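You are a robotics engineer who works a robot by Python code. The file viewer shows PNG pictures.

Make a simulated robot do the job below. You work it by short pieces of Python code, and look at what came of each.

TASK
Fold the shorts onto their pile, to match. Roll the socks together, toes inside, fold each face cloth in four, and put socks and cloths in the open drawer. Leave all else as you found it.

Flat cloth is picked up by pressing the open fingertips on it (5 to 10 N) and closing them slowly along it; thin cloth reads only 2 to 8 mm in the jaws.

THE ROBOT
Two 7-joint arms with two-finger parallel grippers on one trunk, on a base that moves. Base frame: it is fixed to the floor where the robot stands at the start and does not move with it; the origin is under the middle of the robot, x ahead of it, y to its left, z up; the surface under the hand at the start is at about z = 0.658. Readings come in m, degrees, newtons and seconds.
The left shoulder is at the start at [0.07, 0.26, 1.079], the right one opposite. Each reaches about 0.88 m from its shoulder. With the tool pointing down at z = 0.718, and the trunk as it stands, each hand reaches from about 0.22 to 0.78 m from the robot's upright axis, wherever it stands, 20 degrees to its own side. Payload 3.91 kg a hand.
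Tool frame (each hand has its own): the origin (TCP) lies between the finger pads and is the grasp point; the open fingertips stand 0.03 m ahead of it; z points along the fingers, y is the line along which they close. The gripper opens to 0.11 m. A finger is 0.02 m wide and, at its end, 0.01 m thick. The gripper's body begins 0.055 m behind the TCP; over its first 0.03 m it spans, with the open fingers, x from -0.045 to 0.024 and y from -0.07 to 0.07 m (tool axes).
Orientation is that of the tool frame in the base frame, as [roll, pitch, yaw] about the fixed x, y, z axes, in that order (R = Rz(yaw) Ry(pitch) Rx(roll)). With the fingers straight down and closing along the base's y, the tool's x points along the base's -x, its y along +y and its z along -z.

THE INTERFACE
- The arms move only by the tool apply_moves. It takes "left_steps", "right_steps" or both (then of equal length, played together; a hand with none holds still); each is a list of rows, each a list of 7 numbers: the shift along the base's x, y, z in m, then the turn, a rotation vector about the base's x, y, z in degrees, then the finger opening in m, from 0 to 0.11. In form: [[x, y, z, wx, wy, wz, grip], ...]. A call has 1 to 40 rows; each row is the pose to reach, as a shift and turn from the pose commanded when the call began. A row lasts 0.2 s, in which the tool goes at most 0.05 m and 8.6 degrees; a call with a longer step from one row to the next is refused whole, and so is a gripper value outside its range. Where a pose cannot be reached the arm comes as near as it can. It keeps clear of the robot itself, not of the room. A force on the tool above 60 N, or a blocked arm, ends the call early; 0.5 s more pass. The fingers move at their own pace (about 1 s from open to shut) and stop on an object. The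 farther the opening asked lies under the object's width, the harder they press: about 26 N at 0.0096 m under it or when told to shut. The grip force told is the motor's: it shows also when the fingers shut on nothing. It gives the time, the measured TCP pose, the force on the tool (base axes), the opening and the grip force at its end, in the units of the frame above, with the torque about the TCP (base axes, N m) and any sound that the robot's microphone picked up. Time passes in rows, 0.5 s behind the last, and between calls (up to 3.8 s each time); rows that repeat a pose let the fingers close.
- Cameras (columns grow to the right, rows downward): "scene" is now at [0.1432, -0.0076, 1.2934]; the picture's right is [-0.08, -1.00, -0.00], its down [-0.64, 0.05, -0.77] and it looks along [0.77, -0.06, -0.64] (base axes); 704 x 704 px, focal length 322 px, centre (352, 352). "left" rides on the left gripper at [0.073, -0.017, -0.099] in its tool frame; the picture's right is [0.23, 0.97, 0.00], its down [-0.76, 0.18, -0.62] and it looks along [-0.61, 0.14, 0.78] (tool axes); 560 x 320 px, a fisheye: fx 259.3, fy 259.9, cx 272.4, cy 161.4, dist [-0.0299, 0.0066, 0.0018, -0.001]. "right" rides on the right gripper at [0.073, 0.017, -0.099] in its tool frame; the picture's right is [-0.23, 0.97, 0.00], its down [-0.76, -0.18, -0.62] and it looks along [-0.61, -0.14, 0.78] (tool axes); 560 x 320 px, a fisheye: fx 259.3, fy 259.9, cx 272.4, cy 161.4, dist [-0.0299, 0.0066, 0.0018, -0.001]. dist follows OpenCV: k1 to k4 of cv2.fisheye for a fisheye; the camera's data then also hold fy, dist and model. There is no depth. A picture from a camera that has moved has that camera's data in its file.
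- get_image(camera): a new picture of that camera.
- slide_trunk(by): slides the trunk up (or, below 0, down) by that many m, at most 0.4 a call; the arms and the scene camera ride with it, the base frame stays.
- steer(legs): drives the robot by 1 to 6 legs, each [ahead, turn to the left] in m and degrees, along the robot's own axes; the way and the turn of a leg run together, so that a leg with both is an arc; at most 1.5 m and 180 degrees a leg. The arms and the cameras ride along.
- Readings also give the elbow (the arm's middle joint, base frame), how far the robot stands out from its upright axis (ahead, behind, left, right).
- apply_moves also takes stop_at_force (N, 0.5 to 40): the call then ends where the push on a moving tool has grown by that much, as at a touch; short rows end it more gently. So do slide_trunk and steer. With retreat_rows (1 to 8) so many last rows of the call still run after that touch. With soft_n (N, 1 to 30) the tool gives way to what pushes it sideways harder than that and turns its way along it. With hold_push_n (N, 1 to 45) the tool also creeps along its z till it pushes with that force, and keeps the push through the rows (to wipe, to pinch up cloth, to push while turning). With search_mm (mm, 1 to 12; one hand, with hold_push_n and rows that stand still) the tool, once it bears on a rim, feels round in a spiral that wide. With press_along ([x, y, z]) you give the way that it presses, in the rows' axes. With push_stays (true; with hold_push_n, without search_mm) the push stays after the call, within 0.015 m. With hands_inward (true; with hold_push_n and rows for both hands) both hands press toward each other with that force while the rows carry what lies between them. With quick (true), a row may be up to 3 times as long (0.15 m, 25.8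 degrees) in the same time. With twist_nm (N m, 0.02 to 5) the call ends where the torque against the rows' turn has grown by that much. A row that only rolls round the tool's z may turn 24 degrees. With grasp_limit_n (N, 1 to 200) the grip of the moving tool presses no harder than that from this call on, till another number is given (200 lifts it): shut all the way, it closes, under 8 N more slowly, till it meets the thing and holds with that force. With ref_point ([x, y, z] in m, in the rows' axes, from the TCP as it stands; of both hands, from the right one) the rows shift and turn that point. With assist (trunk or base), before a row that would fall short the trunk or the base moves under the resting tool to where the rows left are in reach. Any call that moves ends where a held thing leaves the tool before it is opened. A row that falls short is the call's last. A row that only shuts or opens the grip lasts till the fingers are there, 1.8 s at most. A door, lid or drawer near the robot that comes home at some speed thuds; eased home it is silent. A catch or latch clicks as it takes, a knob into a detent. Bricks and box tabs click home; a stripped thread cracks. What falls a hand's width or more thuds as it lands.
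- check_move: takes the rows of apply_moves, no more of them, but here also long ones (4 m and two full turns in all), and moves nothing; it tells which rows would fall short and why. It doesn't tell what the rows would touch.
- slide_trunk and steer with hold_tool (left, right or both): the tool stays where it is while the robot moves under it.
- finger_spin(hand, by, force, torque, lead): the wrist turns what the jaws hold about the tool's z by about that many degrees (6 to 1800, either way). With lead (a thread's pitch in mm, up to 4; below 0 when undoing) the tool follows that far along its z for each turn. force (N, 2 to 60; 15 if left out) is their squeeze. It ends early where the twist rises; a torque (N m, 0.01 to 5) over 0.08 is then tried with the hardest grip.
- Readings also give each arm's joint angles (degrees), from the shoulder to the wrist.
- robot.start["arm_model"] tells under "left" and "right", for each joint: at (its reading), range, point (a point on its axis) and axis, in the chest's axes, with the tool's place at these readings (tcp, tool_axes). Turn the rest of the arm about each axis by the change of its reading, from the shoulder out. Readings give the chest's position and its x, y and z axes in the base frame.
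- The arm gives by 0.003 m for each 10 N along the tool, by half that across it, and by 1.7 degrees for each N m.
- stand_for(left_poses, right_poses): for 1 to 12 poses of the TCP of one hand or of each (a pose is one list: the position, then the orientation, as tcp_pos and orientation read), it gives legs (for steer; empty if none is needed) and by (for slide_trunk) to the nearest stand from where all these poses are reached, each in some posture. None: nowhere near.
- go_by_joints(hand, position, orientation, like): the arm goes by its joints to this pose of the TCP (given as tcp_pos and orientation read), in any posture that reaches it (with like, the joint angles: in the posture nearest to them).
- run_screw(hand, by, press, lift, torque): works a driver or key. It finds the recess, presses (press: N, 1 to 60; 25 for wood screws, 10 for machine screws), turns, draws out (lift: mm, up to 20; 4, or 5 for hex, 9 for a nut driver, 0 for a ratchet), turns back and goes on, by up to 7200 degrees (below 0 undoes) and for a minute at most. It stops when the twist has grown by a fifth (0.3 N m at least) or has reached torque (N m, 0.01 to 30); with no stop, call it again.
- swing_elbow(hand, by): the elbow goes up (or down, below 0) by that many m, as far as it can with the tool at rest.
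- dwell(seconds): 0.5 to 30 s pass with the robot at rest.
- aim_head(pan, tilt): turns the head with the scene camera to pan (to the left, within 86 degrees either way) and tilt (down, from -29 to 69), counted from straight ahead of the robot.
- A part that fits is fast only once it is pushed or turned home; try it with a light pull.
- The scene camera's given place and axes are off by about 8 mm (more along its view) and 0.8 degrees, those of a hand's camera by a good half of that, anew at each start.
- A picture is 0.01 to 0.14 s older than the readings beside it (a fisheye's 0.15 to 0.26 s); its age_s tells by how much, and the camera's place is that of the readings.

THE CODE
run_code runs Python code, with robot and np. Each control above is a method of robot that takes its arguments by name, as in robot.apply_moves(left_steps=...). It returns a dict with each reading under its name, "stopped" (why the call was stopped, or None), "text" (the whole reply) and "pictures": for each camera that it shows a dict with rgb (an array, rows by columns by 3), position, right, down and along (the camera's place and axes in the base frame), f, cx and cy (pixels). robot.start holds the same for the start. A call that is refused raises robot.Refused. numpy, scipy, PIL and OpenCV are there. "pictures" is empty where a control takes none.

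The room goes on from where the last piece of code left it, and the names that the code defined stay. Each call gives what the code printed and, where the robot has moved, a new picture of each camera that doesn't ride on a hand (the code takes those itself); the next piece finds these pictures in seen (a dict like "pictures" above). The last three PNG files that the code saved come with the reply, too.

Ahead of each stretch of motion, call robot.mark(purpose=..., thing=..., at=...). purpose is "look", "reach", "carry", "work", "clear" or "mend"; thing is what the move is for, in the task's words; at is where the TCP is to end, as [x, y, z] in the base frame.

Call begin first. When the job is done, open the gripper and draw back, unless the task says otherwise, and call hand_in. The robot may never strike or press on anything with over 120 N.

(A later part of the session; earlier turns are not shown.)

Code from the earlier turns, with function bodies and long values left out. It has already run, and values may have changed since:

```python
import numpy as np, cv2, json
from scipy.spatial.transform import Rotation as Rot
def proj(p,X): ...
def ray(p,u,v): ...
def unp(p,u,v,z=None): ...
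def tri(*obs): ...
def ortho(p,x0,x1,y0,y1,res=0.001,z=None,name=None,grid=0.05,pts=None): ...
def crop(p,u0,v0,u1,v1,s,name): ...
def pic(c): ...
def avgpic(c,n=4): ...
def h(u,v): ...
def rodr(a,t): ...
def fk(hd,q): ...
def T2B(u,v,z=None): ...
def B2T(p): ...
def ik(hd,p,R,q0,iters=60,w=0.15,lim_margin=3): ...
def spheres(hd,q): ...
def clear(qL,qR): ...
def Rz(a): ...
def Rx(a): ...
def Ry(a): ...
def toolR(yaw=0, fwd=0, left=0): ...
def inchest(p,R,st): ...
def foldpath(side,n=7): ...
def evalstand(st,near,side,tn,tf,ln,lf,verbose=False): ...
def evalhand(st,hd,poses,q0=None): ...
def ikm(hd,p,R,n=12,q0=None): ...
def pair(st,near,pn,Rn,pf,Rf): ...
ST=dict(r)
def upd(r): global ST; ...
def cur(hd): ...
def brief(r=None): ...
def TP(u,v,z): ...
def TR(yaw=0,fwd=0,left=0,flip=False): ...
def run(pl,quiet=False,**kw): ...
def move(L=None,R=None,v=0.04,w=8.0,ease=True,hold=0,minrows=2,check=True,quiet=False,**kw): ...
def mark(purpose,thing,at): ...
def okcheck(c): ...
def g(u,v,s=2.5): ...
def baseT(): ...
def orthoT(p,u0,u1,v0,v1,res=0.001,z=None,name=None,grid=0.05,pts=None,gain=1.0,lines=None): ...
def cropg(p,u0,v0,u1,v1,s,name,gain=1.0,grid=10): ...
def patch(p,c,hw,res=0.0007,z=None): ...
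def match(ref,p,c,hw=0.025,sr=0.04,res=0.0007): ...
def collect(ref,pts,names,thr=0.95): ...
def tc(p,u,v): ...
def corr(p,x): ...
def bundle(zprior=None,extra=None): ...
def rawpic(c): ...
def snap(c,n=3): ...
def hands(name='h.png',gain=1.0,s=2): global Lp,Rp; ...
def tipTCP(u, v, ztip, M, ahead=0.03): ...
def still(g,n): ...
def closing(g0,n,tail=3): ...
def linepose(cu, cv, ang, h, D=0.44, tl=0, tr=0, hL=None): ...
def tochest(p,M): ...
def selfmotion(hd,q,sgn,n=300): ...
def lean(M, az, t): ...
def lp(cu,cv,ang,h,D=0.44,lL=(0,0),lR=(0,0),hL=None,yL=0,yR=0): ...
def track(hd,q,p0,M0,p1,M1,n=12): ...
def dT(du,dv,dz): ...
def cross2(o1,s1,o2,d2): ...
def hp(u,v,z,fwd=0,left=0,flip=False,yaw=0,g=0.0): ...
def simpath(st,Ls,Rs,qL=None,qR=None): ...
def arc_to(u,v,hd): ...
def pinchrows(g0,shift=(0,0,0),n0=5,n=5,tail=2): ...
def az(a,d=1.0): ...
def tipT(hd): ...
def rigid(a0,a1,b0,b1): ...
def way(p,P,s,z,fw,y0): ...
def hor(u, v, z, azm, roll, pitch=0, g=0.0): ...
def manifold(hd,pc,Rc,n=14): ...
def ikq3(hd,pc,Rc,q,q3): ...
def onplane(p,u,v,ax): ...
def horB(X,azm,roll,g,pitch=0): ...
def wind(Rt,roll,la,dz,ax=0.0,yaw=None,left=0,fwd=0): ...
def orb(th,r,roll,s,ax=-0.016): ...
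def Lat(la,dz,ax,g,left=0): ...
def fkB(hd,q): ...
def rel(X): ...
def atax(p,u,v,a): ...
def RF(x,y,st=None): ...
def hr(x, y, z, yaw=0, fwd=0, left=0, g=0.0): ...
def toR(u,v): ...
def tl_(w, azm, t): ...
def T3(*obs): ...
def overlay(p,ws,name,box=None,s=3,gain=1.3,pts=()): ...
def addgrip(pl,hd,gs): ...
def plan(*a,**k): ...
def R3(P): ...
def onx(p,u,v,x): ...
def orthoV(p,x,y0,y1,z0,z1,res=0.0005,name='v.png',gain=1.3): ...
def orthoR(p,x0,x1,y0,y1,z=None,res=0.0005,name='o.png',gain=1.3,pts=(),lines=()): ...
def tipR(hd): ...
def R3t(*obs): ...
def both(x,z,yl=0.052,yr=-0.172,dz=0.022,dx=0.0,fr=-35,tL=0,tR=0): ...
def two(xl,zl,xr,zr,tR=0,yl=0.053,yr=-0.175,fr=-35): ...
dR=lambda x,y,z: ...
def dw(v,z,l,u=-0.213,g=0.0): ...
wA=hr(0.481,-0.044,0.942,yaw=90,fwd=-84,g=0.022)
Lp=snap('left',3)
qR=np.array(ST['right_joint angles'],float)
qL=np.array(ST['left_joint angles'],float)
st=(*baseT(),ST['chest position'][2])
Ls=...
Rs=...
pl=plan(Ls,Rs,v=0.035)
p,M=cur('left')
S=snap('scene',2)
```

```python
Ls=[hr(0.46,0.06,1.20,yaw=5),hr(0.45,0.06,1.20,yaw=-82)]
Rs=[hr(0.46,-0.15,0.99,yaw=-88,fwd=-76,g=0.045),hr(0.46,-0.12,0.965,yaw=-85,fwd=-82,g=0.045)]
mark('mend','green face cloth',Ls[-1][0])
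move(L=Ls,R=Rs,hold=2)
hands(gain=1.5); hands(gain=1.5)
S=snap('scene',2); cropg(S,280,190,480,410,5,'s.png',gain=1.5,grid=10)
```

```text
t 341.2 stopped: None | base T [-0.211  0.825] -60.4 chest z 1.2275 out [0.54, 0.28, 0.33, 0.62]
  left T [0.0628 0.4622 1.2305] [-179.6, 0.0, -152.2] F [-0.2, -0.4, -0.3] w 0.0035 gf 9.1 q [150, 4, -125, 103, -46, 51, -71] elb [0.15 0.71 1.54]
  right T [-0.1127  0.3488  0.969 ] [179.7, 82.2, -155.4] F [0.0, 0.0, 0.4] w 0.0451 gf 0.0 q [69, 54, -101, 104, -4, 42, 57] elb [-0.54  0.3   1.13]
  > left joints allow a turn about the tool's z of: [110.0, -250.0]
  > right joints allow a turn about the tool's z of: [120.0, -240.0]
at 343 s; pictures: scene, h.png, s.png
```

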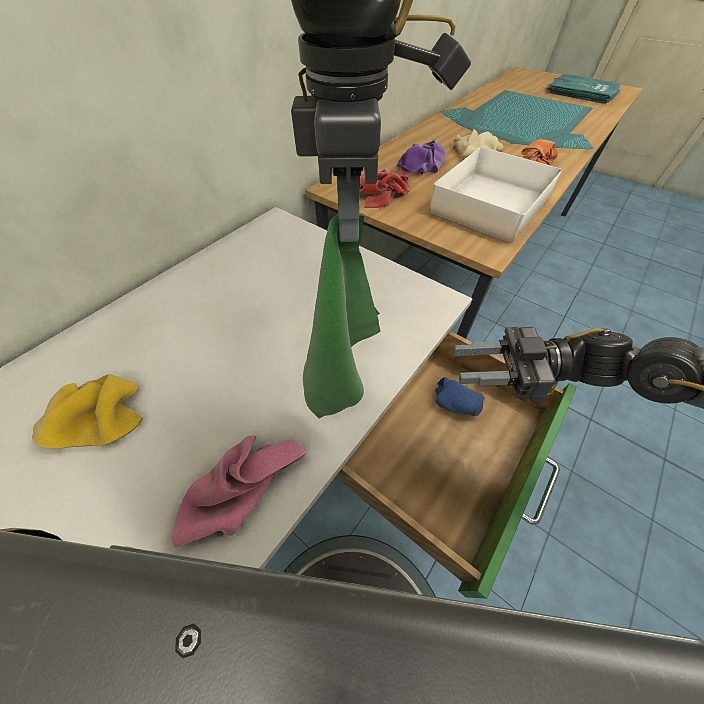

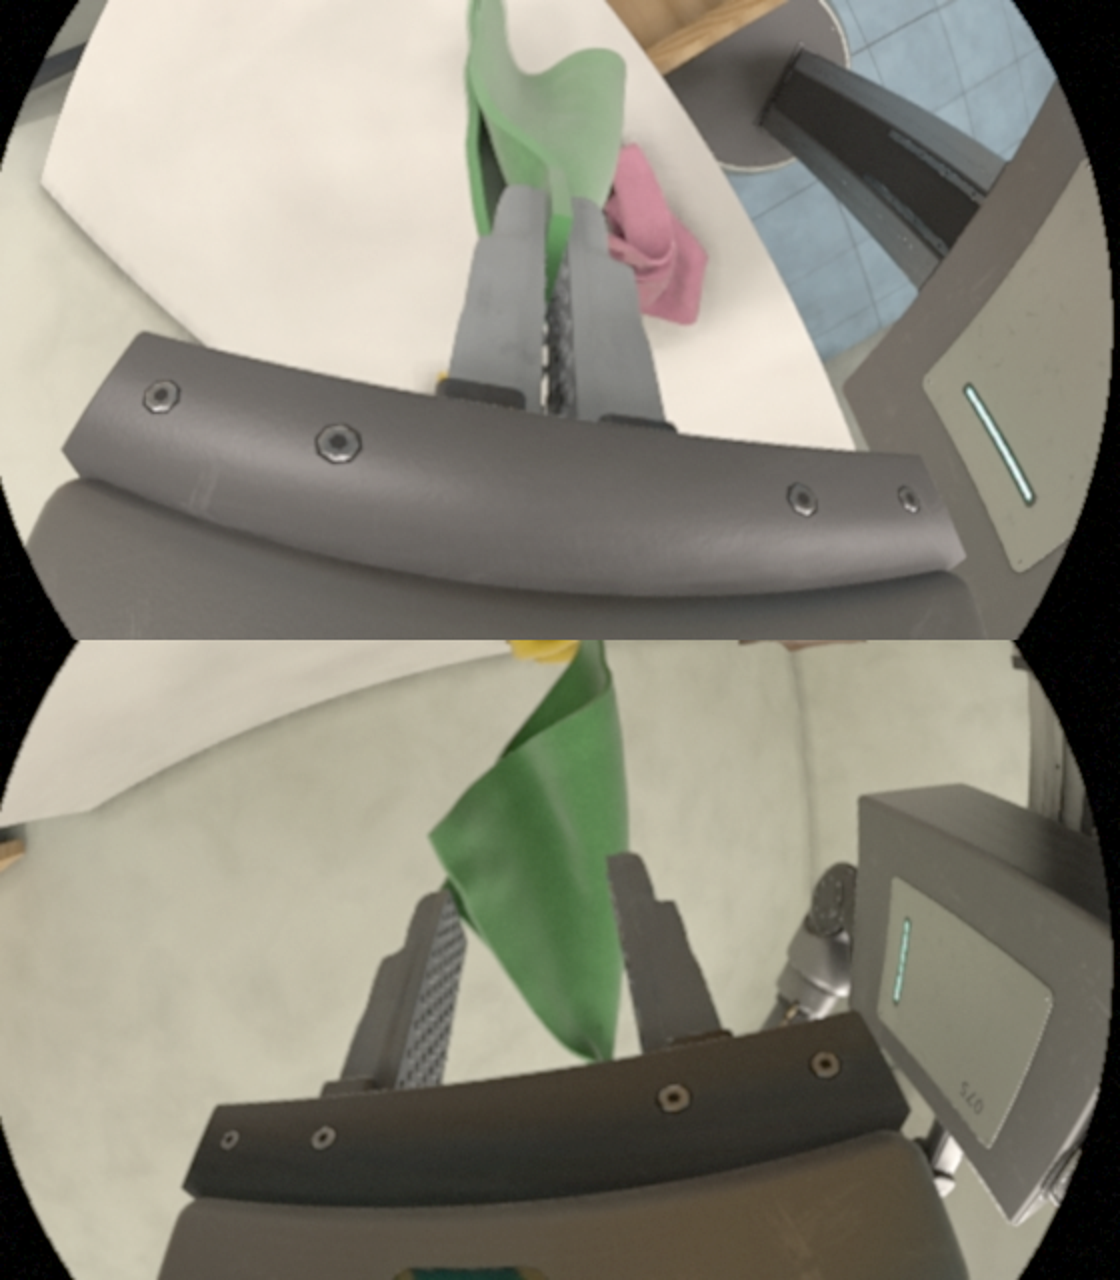

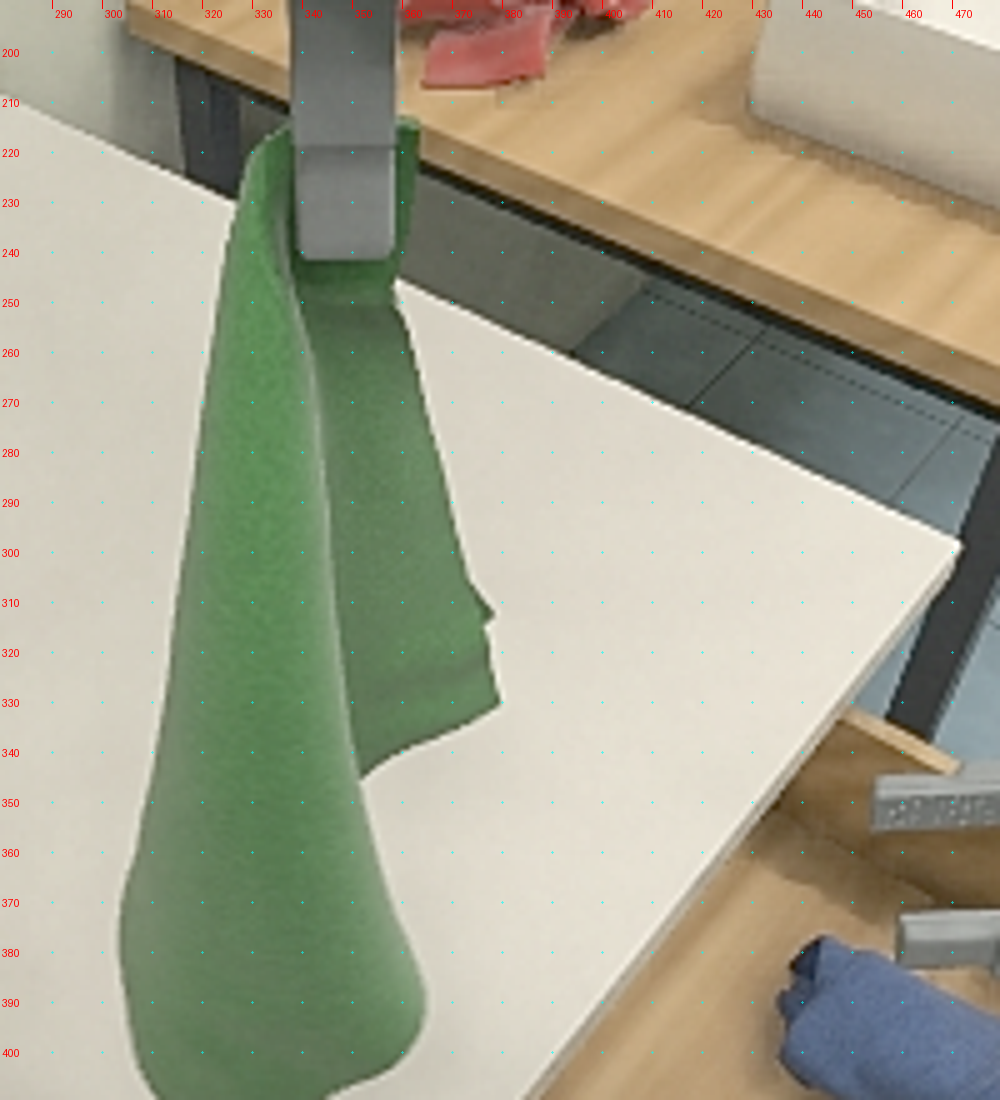

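```python
S=snap('scene',3); Rp=snap('right',3); Lp=snap('left',3)
cropg(S,335,285,405,360,12,'s.png',gain=1.6,grid=10); cropg(Rp,200,10,330,170,6.5,'r.png',gain=1.7,grid=10); cropg(Lp,215,0,330,130,8,'l.png',gain=1.2,grid=10)
print(tipR('left'),tipR('right'))
R3t((S,379.5,330.5),(Rp,*h(430,835-640))); R3t((S,378.5,312),(Rp,*h(447,885-640)))
```

```text
[0.4508 0.0593 1.2005] [ 0.4597 -0.1197  0.9649]
[0.5128 0.0142 0.9673] [0.0013 0.0013]
[0.5171 0.0208 1.0044] [0.0058 0.0058]
at 344 s; pictures: s.png, r.png, l.png
```

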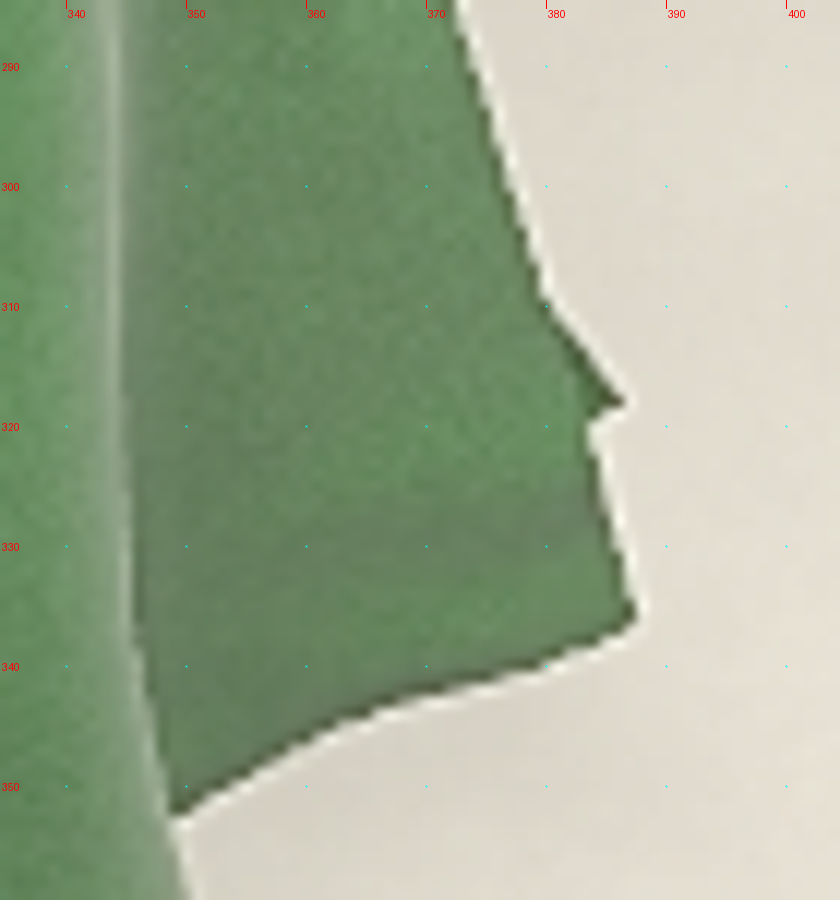

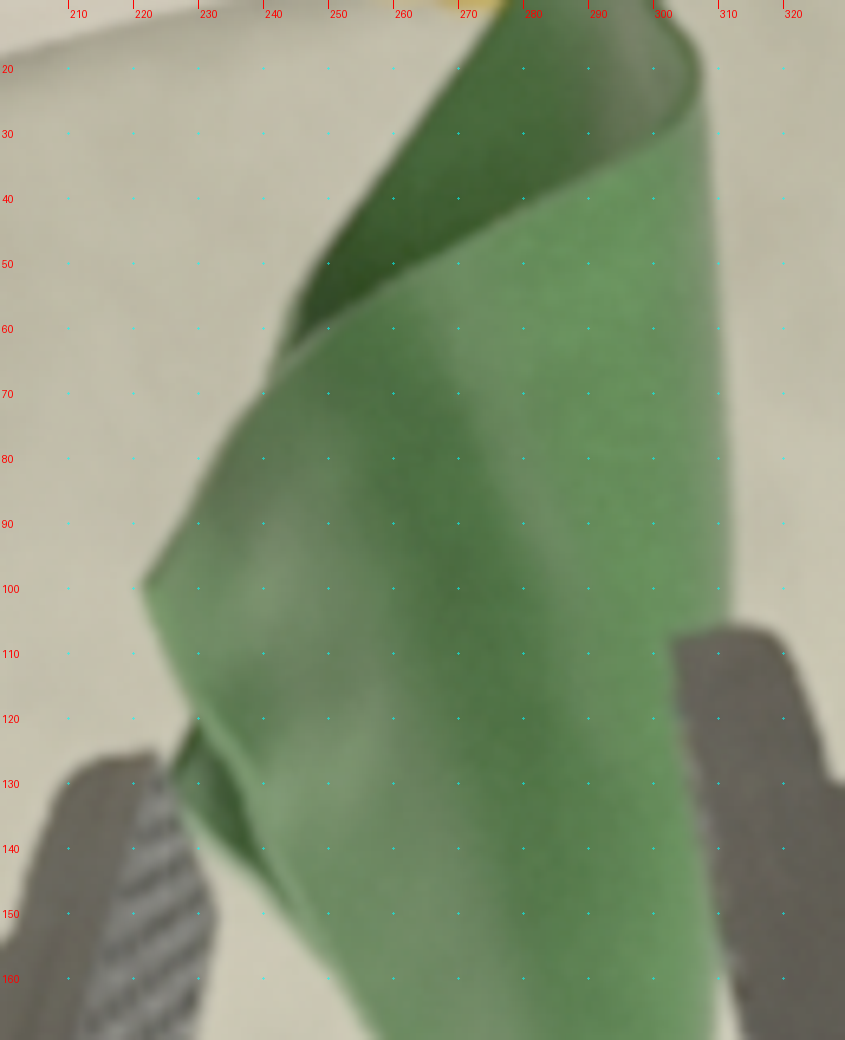

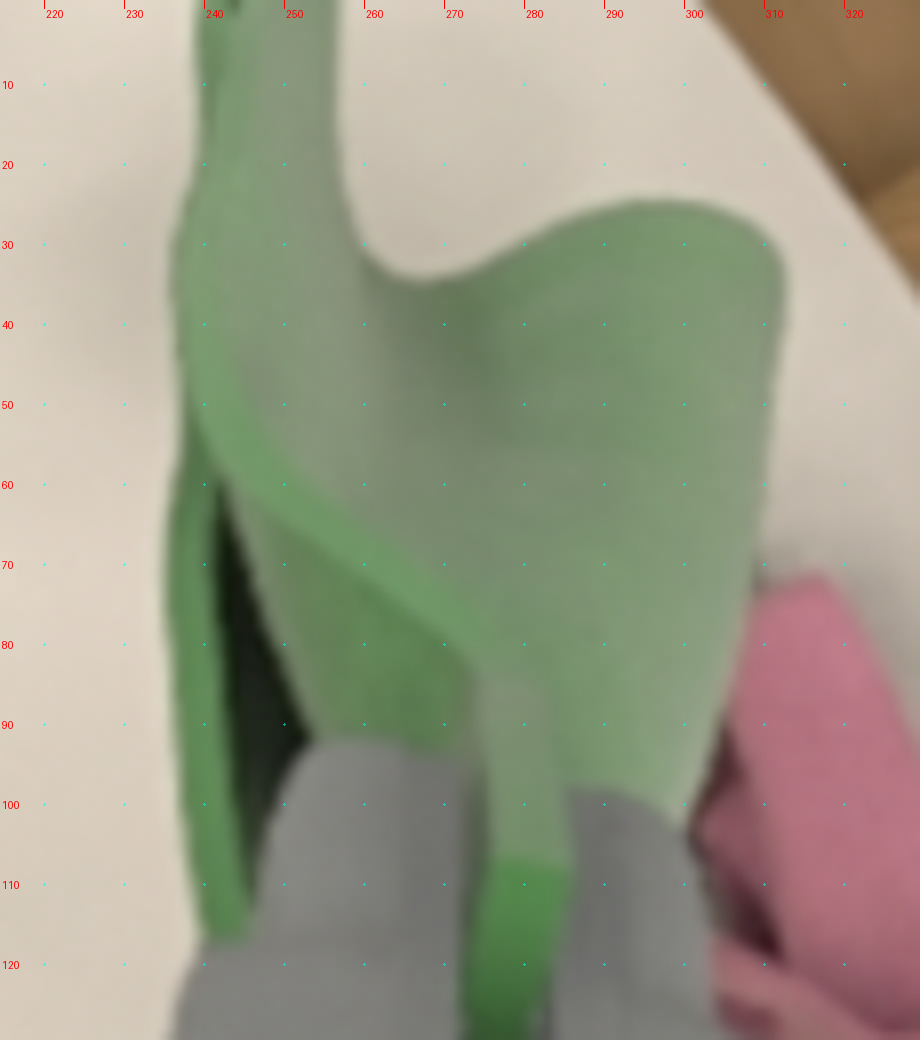

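```python
S2=snap('scene',3); Rp2=snap('right',3)
print(np.abs(S2['rgb'][290:350,350:400].astype(int)-S['rgb'][290:350,350:400]).mean(),np.abs(S2['rgb'][290:350,400:430].astype(int)-S['rgb'][290:350,400:430]).mean())
cropg(S2,335,285,405,360,12,'s.png',gain=1.6,grid=10); cropg(Rp2,200,10,330,170,6.5,'r.png',gain=1.7,grid=10)
D=R3t((S,387.5,336.3),(Rp,221.5,99.5)); B=R3t((S,386.5,318),(Rp,225.5,130))
def match(p1,a,p2,poly):
    poly=np.array(poly,float); best=None
    for i in range(len(poly)-1):
        for t in np.linspace(0,1,21):
            q=poly[i]*(1-t)+poly[i+1]*t; X,e=tri((p1,*a),(p2,*q))
            if best is None or e[0]<best[0]: best=(e[0],X,q)
    return R3(best[1]).round(4),round(best[0],4),best[2].round(1)
for a in [(379,340),(368,343),(360,346.5),(350,352)]: print('DC',match(S,a,Rp,[(221.5,99.5),(229,87),(234,77),(243,66),(260,53),(300,32)]))
for a in [(384,322),(380,310),(373,286)]: print('DA',match(S,a,Rp,[(221.5,99.5),(228,116),(236,130),(245,150),(258,170)]))
```

```text
0.9516666666666667 0.9405555555555556
[ 0.5023 -0.0014  0.9675] [0.0002 0.0002]
[0.5103 0.0044 1.005 ] [0.0011 0.0011]
DC (array([0.4963, 0.0129, 0.9626]), 0.0001, array([226.8,  90.8]))
DC (array([0.4909, 0.032 , 0.9575]), 0.0001, array([231.8,  81.5]))
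DC (array([0.4851, 0.0457, 0.9526]), 0.0002, array([236.2,  74.2]))
DC (array([0.4748, 0.0626, 0.9467]), 0.0001, array([243.8,  65.4]))
DA (array([0.4986, 0.0077, 1.0086]), 0.0001, array([236., 130.]))
DA (array([0.497 , 0.0161, 1.0383]), 0.0001, array([244.6, 149. ]))
DA (array([0.4939, 0.0318, 1.085 ]), 0.0044, array([258., 170.]))
at 344 s; pictures: s.png, r.png
```

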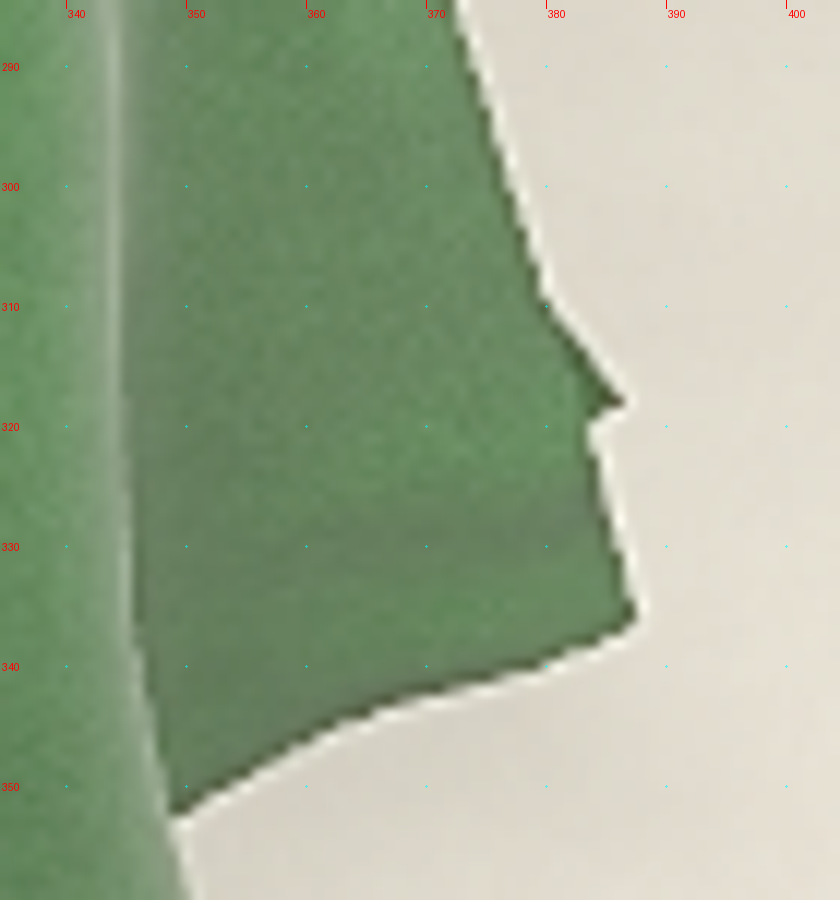

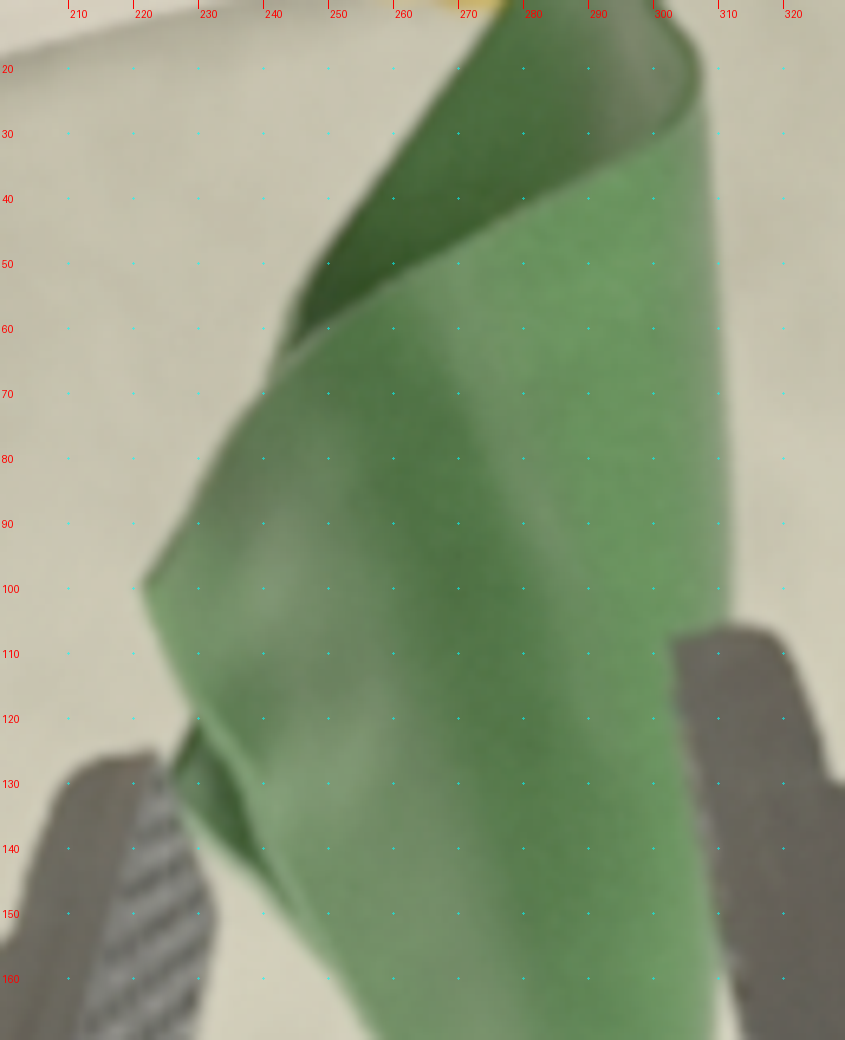

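```python
wD=hr(0.493,0.027,0.971,yaw=-72,fwd=-74,g=0.03)
mark('mend','green face cloth',wD[0])
pl=addgrip(plan(R=[(wD[0]-wD[1][:,2]*0.06,wD[1],0.03),wD],v=0.02),'right',[0.02,0.01,0,0,0])
c=robot.check_move(**pl); print(c['text'][:200])
if okcheck(c): run(pl)
Rp=snap('right',3); cropg(Rp,170,20,370,200,5,'r.png',gain=1.7,grid=0)
S=snap('scene',2); cropg(S,300,260,460,400,6,'s.png',gain=1.5,grid=0)
```

```text
every row is in reach
t 347.9 stopped: None | base T [-0.211  0.825] -60.4 chest z 1.2274 out [0.62, 0.28, 0.33, 0.5]
  left T [0.0628 0.4628 1.2304] [-179.6, 0.0, -152.1] F [-0.3, -0.3, -0.3] w 0.0035 gf 8.5 q [150, 4, -125, 103, -46, 51, -71] elb [0.15 0.71 1.54]
  right T [0.036  0.388  0.9791] [-179.3, 74.1, -141.8] F [0.1, 0.1, 0.4] w 0.0028 gf 26.4 q [78, 29, -102, 90, -13, 41, 60] elb [-0.37  0.27  1.15]
  > right joints allow a turn about the tool's z of: [140.0, -250.0]
at 348 s; pictures: scene, r.png, s.png
```

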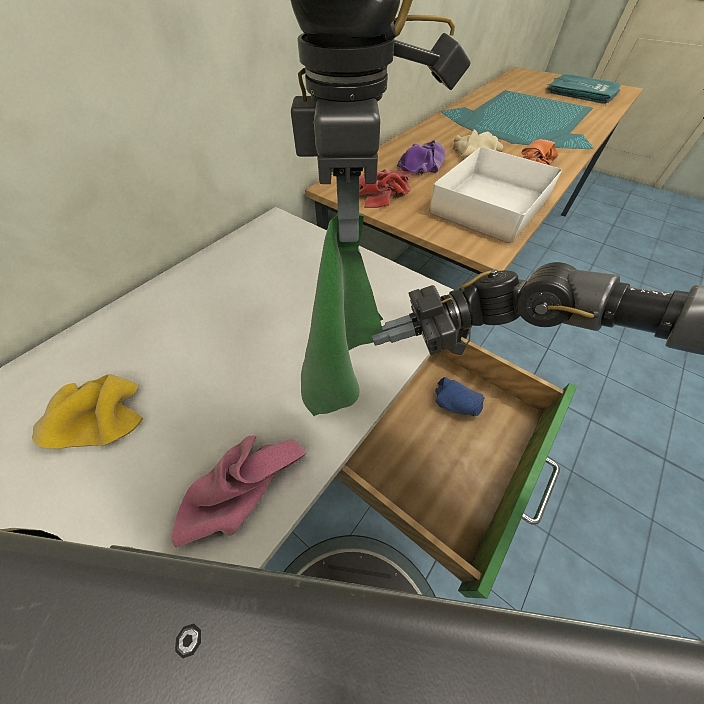

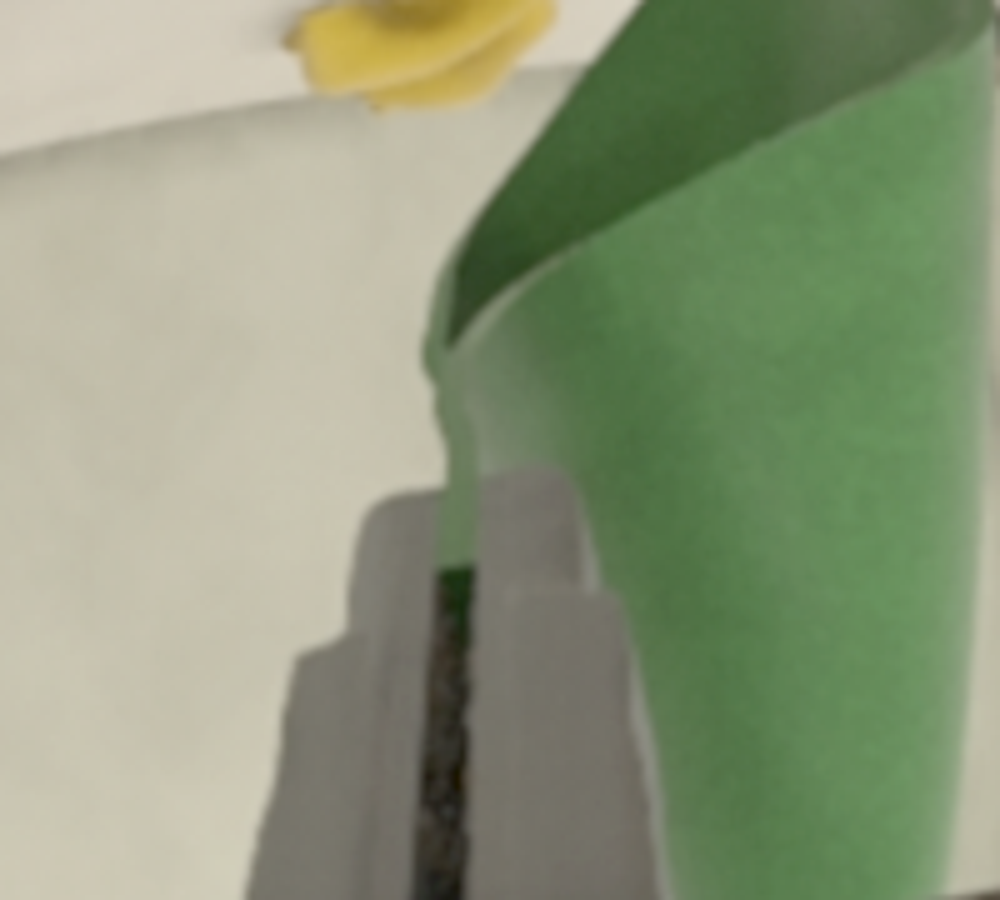

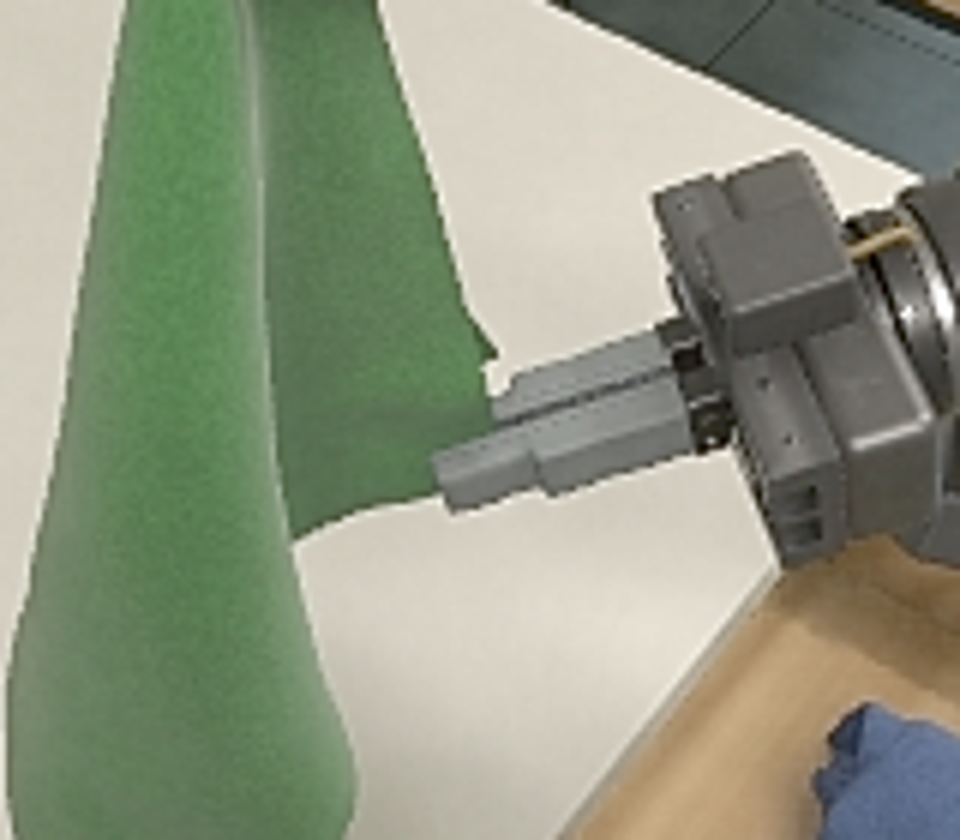

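```python
Ls=[hr(0.453,0.07,1.19,yaw=-84,fwd=18),hr(0.457,0.07,1.16,yaw=-87,fwd=38),hr(0.46,0.055,1.125,yaw=-90,fwd=55)]
Rs=[hr(0.48,-0.055,1.0,yaw=-78,fwd=-55),hr(0.468,-0.128,1.048,yaw=-84,fwd=-33),hr(0.46,-0.178,1.115,yaw=-90,fwd=-12)]
pl=plan(Ls,Rs,v=0.03,w=6)
def tipdist(pl):
    out=[]
    for a,b in zip(pl['left_steps'],pl['right_steps']):
        t=[]
        for hd,r_ in(('left',a),('right',b)):
            p,M=cur(hd); t.append(p+np.array(r_[:3])+Rot.from_rotvec(r_[3:6],degrees=True).as_matrix()@M[:,2]*0.03)
        out.append(np.linalg.norm(t[0]-t[1]))
    return np.round(out,3)
print(tipdist(pl)); c=robot.check_move(**pl); print(c['text'][:300])
if okcheck(c) and tipdist(pl).max()<0.241:
    mark('mend','green face cloth',Rs[-1][0]); run(pl)
    r=upd(robot.steer(legs=[[0.04,37]])); brief()
    hands(gain=1.3)
    S=snap('scene',2); orthoV(S,0.46,-0.25,0.13,0.78,1.18)
```

```text
[0.234 0.232 0.23  0.229 0.229 0.228 0.228 0.228 0.228 0.229 0.23  0.232
 0.233]
every row is in reach
t 351.0 stopped: None | base T [-0.211  0.825] -60.4 chest z 1.2281 out [0.52, 0.28, 0.57, 0.53]
  left T [0.0851 0.4637 1.1419] [-179.6, -55.1, -160.8] F [0.0, -0.2, 0.1] w 0.0035 gf 9.0 q [120, 42, -122, 122, -12, 18, -87] elb [0.39 0.78 1.36]
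  right T [-0.1446  0.3337  1.1448] [179.8, 11.9, -160.4] F [0.9, 0.6, -0.5] w 0.0028 gf 26.0 q [129, 35, -110, 118, -64, 30, 87] elb [-0.44  0.31  1.42]
  > left joints allow a turn about the tool's z of: [80.0, -260.0]
  > right joints allow a turn about the tool's z of: [80.0, -260.0]
t 353.7 stopped: None | base T [-0.185  0.803] -23.6 chest z 1.2281 out [0.52, 0.28, 0.57, 0.53]
  left T [0.2722 0.6869 1.1423] [-179.6, -55.1, -124.0] F [0.2, 0.3, -0.2] w 0.0035 gf 9.3 q [120, 42, -122, 122, -12, 18, -87] elb [0.33 1.12 1.36]
  right T [0.1668 0.4455 1.1447] [-179.9, 11.9, -123.4] F [0.3, 0.6, -0.2] w 0.0028 gf 26.6 q [129, 35, -110, 118, -64, 30, 87] elb [-0.06  0.25  1.42]
at 355 s; pictures: scene, h.png, v.png
```

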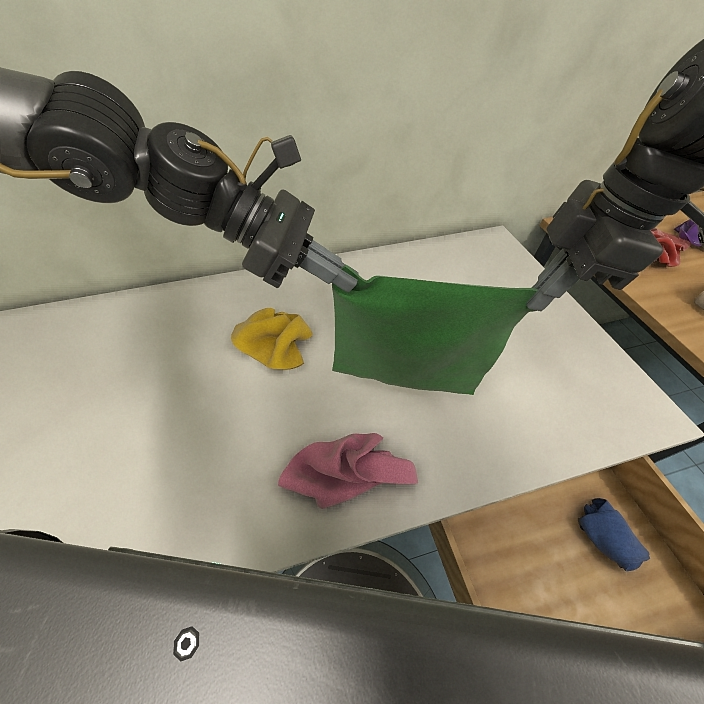

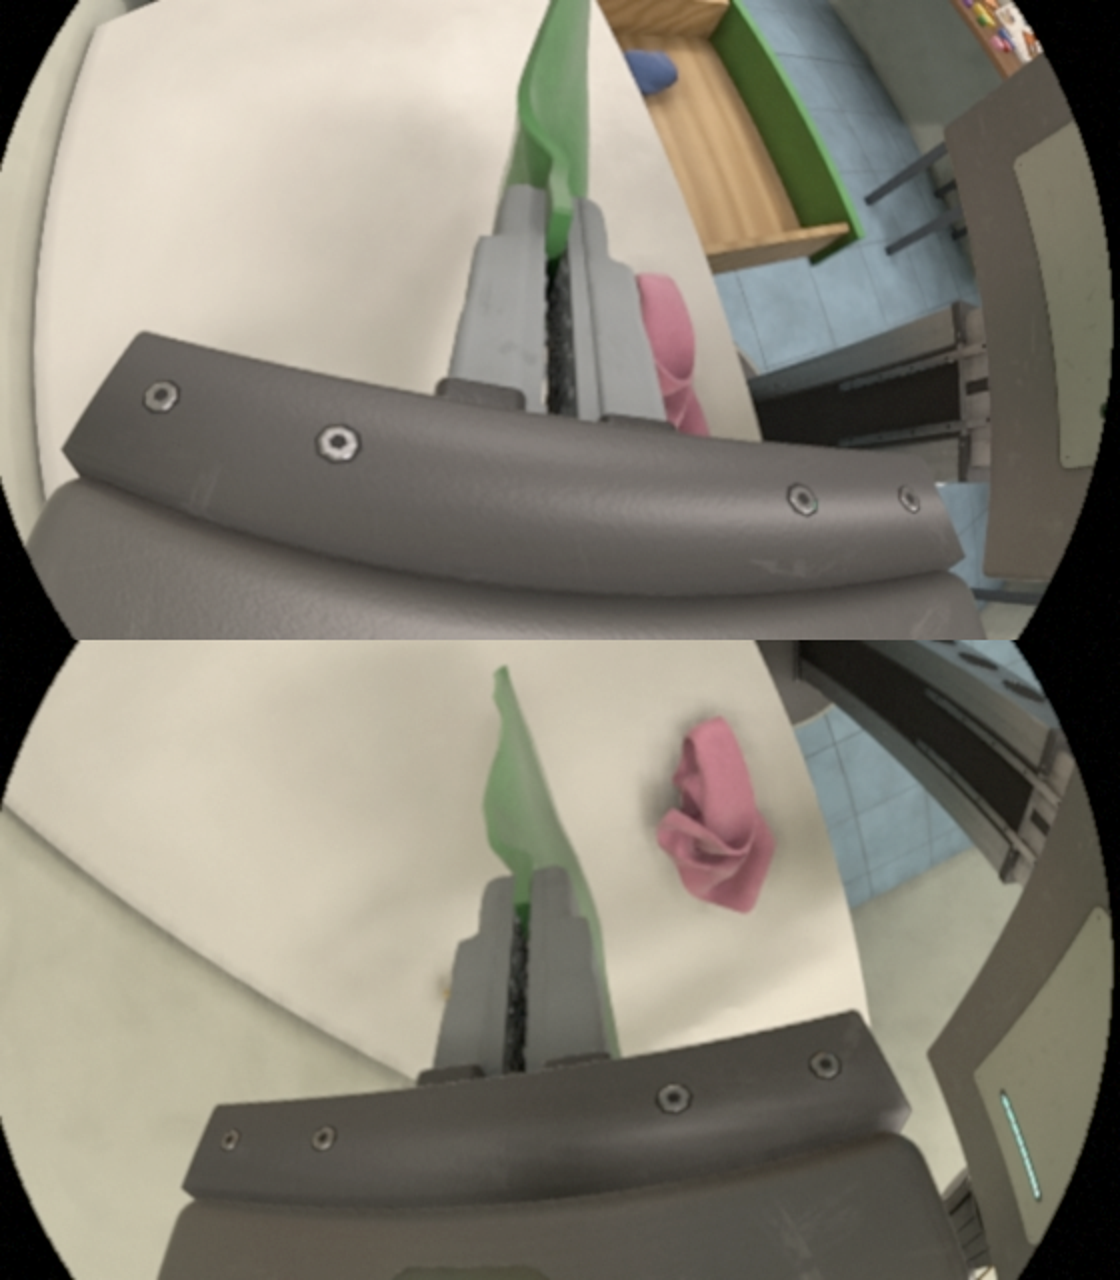

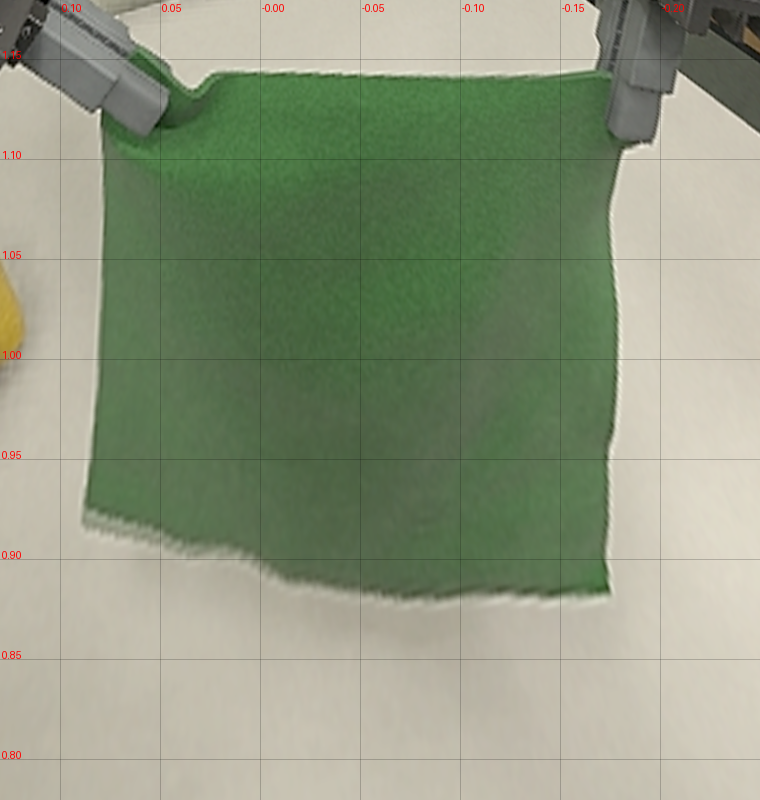

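```python
def two(xl,zl,xr,zr,t=0,yl=0.04,yr=-0.196,fl=58,fr=-14):
    return hr(xl,yl,zl,yaw=-90,fwd=fl,left=t),hr(xr,yr,zr,yaw=-90,fwd=fr,left=t)
W=[two(0.455,1.08,0.455,1.075),two(0.485,1.053,0.485,1.048),two(0.54,1.02,0.54,1.015),two(0.595,0.975,0.595,0.97),two(0.635,0.935,0.635,0.93)]
pl=plan([w[0] for w in W],[w[1] for w in W],v=0.022); print(tipdist(pl).max())
mark('work','green face cloth',W[-1][1][0])
move(L=[w[0] for w in W],R=[w[1] for w in W],v=0.022)
hands(gain=1.3)
S=snap('scene'); orthoR(S,0.38,0.80,-0.32,0.14)
```

```text
0.237
t 358.7 stopped: None | base T [-0.185  0.803] -23.6 chest z 1.228 out [0.69, 0.28, 0.48, 0.47]
  left T [0.4232 0.6076 0.9512] [179.8, -58.0, -123.3] F [-0.3, -0.6, 0.2] w 0.0035 gf 9.1 q [90, 25, -123, 74, -2, 37, -104] elb [0.37 0.99 1.21]
  right T [0.3154 0.3615 0.9586] [180.0, 14.3, -123.6] F [0.9, 1.0, 0.0] w 0.0028 gf 25.7 q [103, 23, -122, 75, -54, 26, 57] elb [0.05 0.28 1.29]
  > left joints allow a turn about the tool's z of: [80.0, -330.0]
  > right joints allow a turn about the tool's z of: [130.0, -240.0]
at 359 s; pictures: scene, h.png, o.png
```

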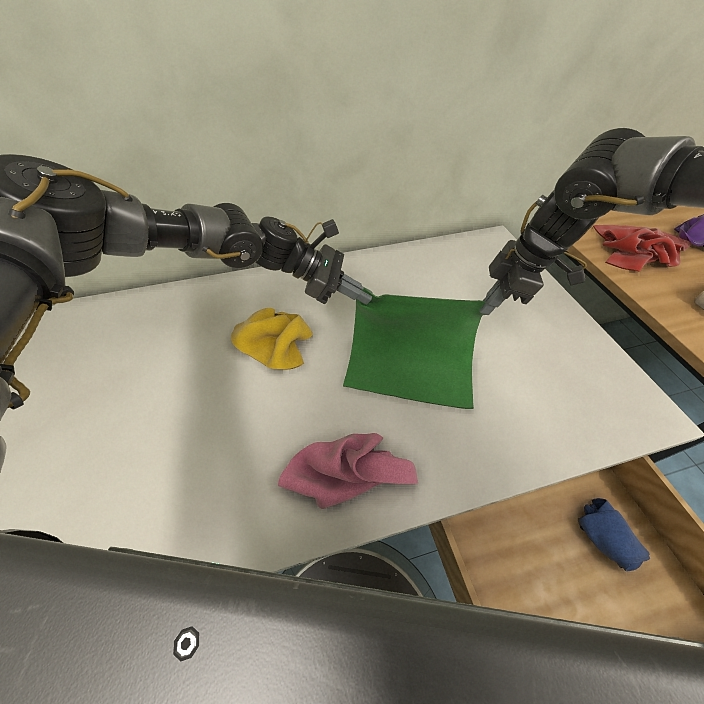

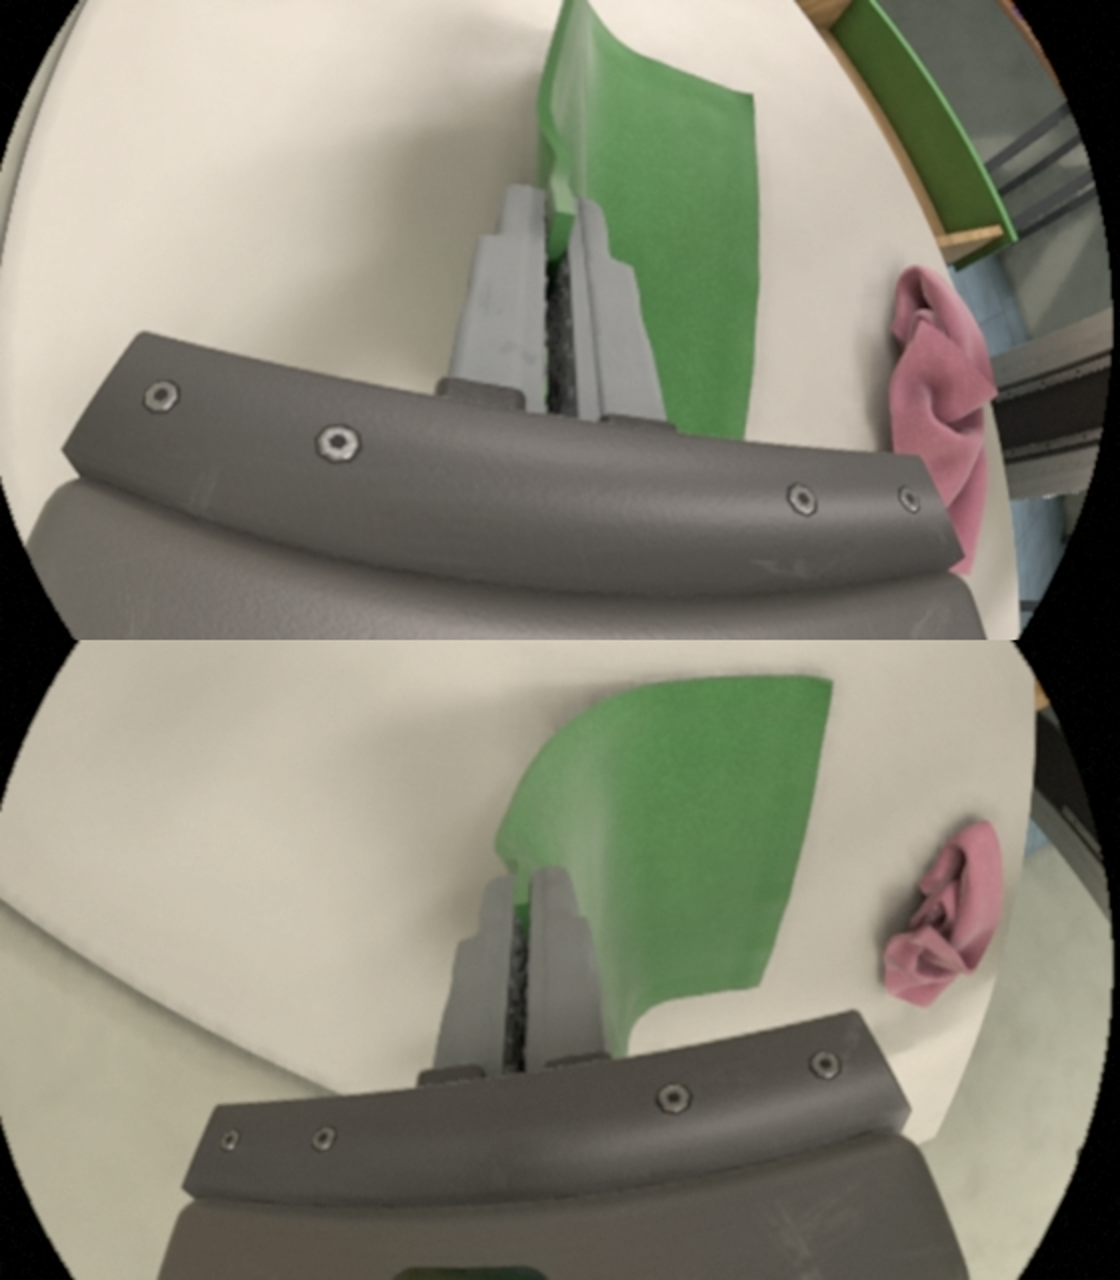

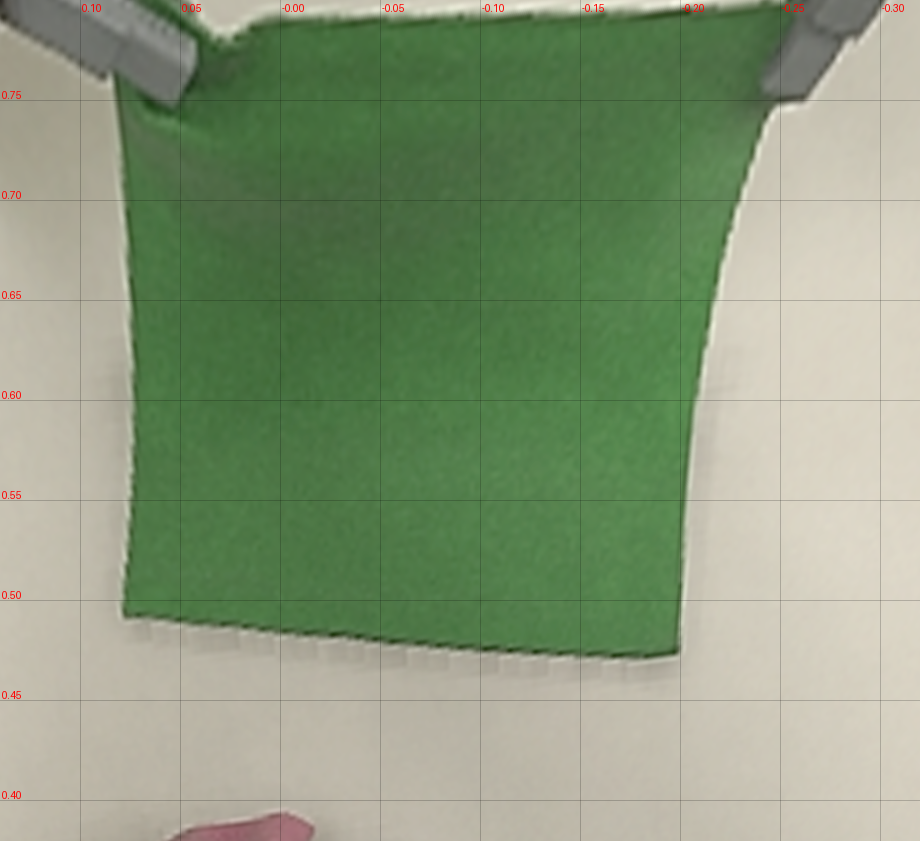

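```python
def lowest(w):
    P=[w[0]+w[1]@np.array([x,y,z]) for x in(-0.045,0.024) for y in(-.07,.07) for z in(-0.055,-0.085) if not (x<0 and abs(y)>0)]+[w[0]+w[1]@np.array([x,y,z]) for x in(-0.022,) for y in(-.07,.07) for z in(-0.055,-0.085)]+[w[0]+w[1]@np.array([-0.045,y,-0.055]) for y in(-0.025,0.025)]+[w[0]+w[1]@np.array([0.093,y,z]) for y in(-0.035,0.035) for z in(-0.085,-0.12)]
    P2=[w[0]+w[1]@np.array([-0.045,y,-0.055]) for y in(-0.07,0.07)]
    return R3(min(P,key=lambda p:p[2])).round(3),round(min(p[2] for p in P2),3)
def foldpath(cL,cR,gl,gr,half=0.138,side=0.277,tend=28,zend=0.827):
    # gl,gr: (a from top edge, b from side, yaw, fwd now, fwd at end)
    cL,cR=np.array(cL),np.array(cR); ey=(cL-cR)/np.linalg.norm(cL-cR); ex=np.array([ey[1],-ey[0]]); rot=np.degrees(np.arctan2(ex[1],ex[0]))
    out=[]
    for c,g,sg in((cL,gl,-1),(cR,gr,1)):
        a,b,yaw,f0,f1=g; Rr=side-a-half; ws=[]
        pts=[(half+Rr*k*np.cos(np.radians(t)),0.808+Rr*k*np.sin(np.radians(t))) for t,k in[(79,0.93),(88,0.82),(112,0.82),(137,0.88),(157,0.92)]]+[(a+0.008,zend)]
        for i,(x,z) in enumerate(pts):
            s=i/5; q=c+ex*x+ey*sg*b; t=tend*s*(1 if yaw<0 else -1)
            ws.append(hr(q[0],q[1],z,yaw=yaw+rot,fwd=f0+(f1-f0)*s,left=t))
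        out.append(ws)
    return out
Ls,Rs=foldpath((0.492,0.079),(0.473,-0.199),(0.018,0.029,-90,58,50),(0.02,0.011,-90,-14,-18),tend=26)
for a,b in zip(Ls,Rs): print(R3(a[0]+a[1][:,2]*.03).round(3),R3(b[0]+b[1][:,2]*.03).round(3),lowest(a),lowest(b))
pl=plan(Ls,Rs,v=0.018); print(tipdist(pl).max(),robot.check_move(**pl)['text'][:300])
```

```text
[0.649 0.039 0.918] [ 0.632 -0.199  0.917] (array([0.681, 0.133, 0.925]), np.float64(0.925)) (array([ 0.699, -0.247,  0.993]), np.float64(1.01))
[0.631 0.04  0.907] [ 0.615 -0.198  0.906] (array([0.612, 0.138, 0.914]), np.float64(0.91)) (array([ 0.535, -0.237,  0.975]), np.float64(0.992))
[0.591 0.043 0.9  ] [ 0.575 -0.195  0.898] (array([0.57 , 0.14 , 0.908]), np.float64(0.899)) (array([ 0.49 , -0.235,  0.96 ]), np.float64(0.978))
[0.55  0.046 0.881] [ 0.535 -0.192  0.879] (array([0.528, 0.143, 0.888]), np.float64(0.876)) (array([ 0.444, -0.233,  0.933]), np.float64(0.951))
[0.525 0.048 0.851] [ 0.511 -0.191  0.851] (array([0.502, 0.144, 0.859]), np.float64(0.843)) (array([ 0.416, -0.232,  0.895]), np.float64(0.914))
[0.516 0.048 0.827] [ 0.502 -0.19   0.827] (array([0.442, 0.133, 0.83 ]), np.float64(0.814)) (array([ 0.403, -0.232,  0.862]), np.float64(0.881))
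0.239 every row is in reach
at 359 s; pictures: scene
```

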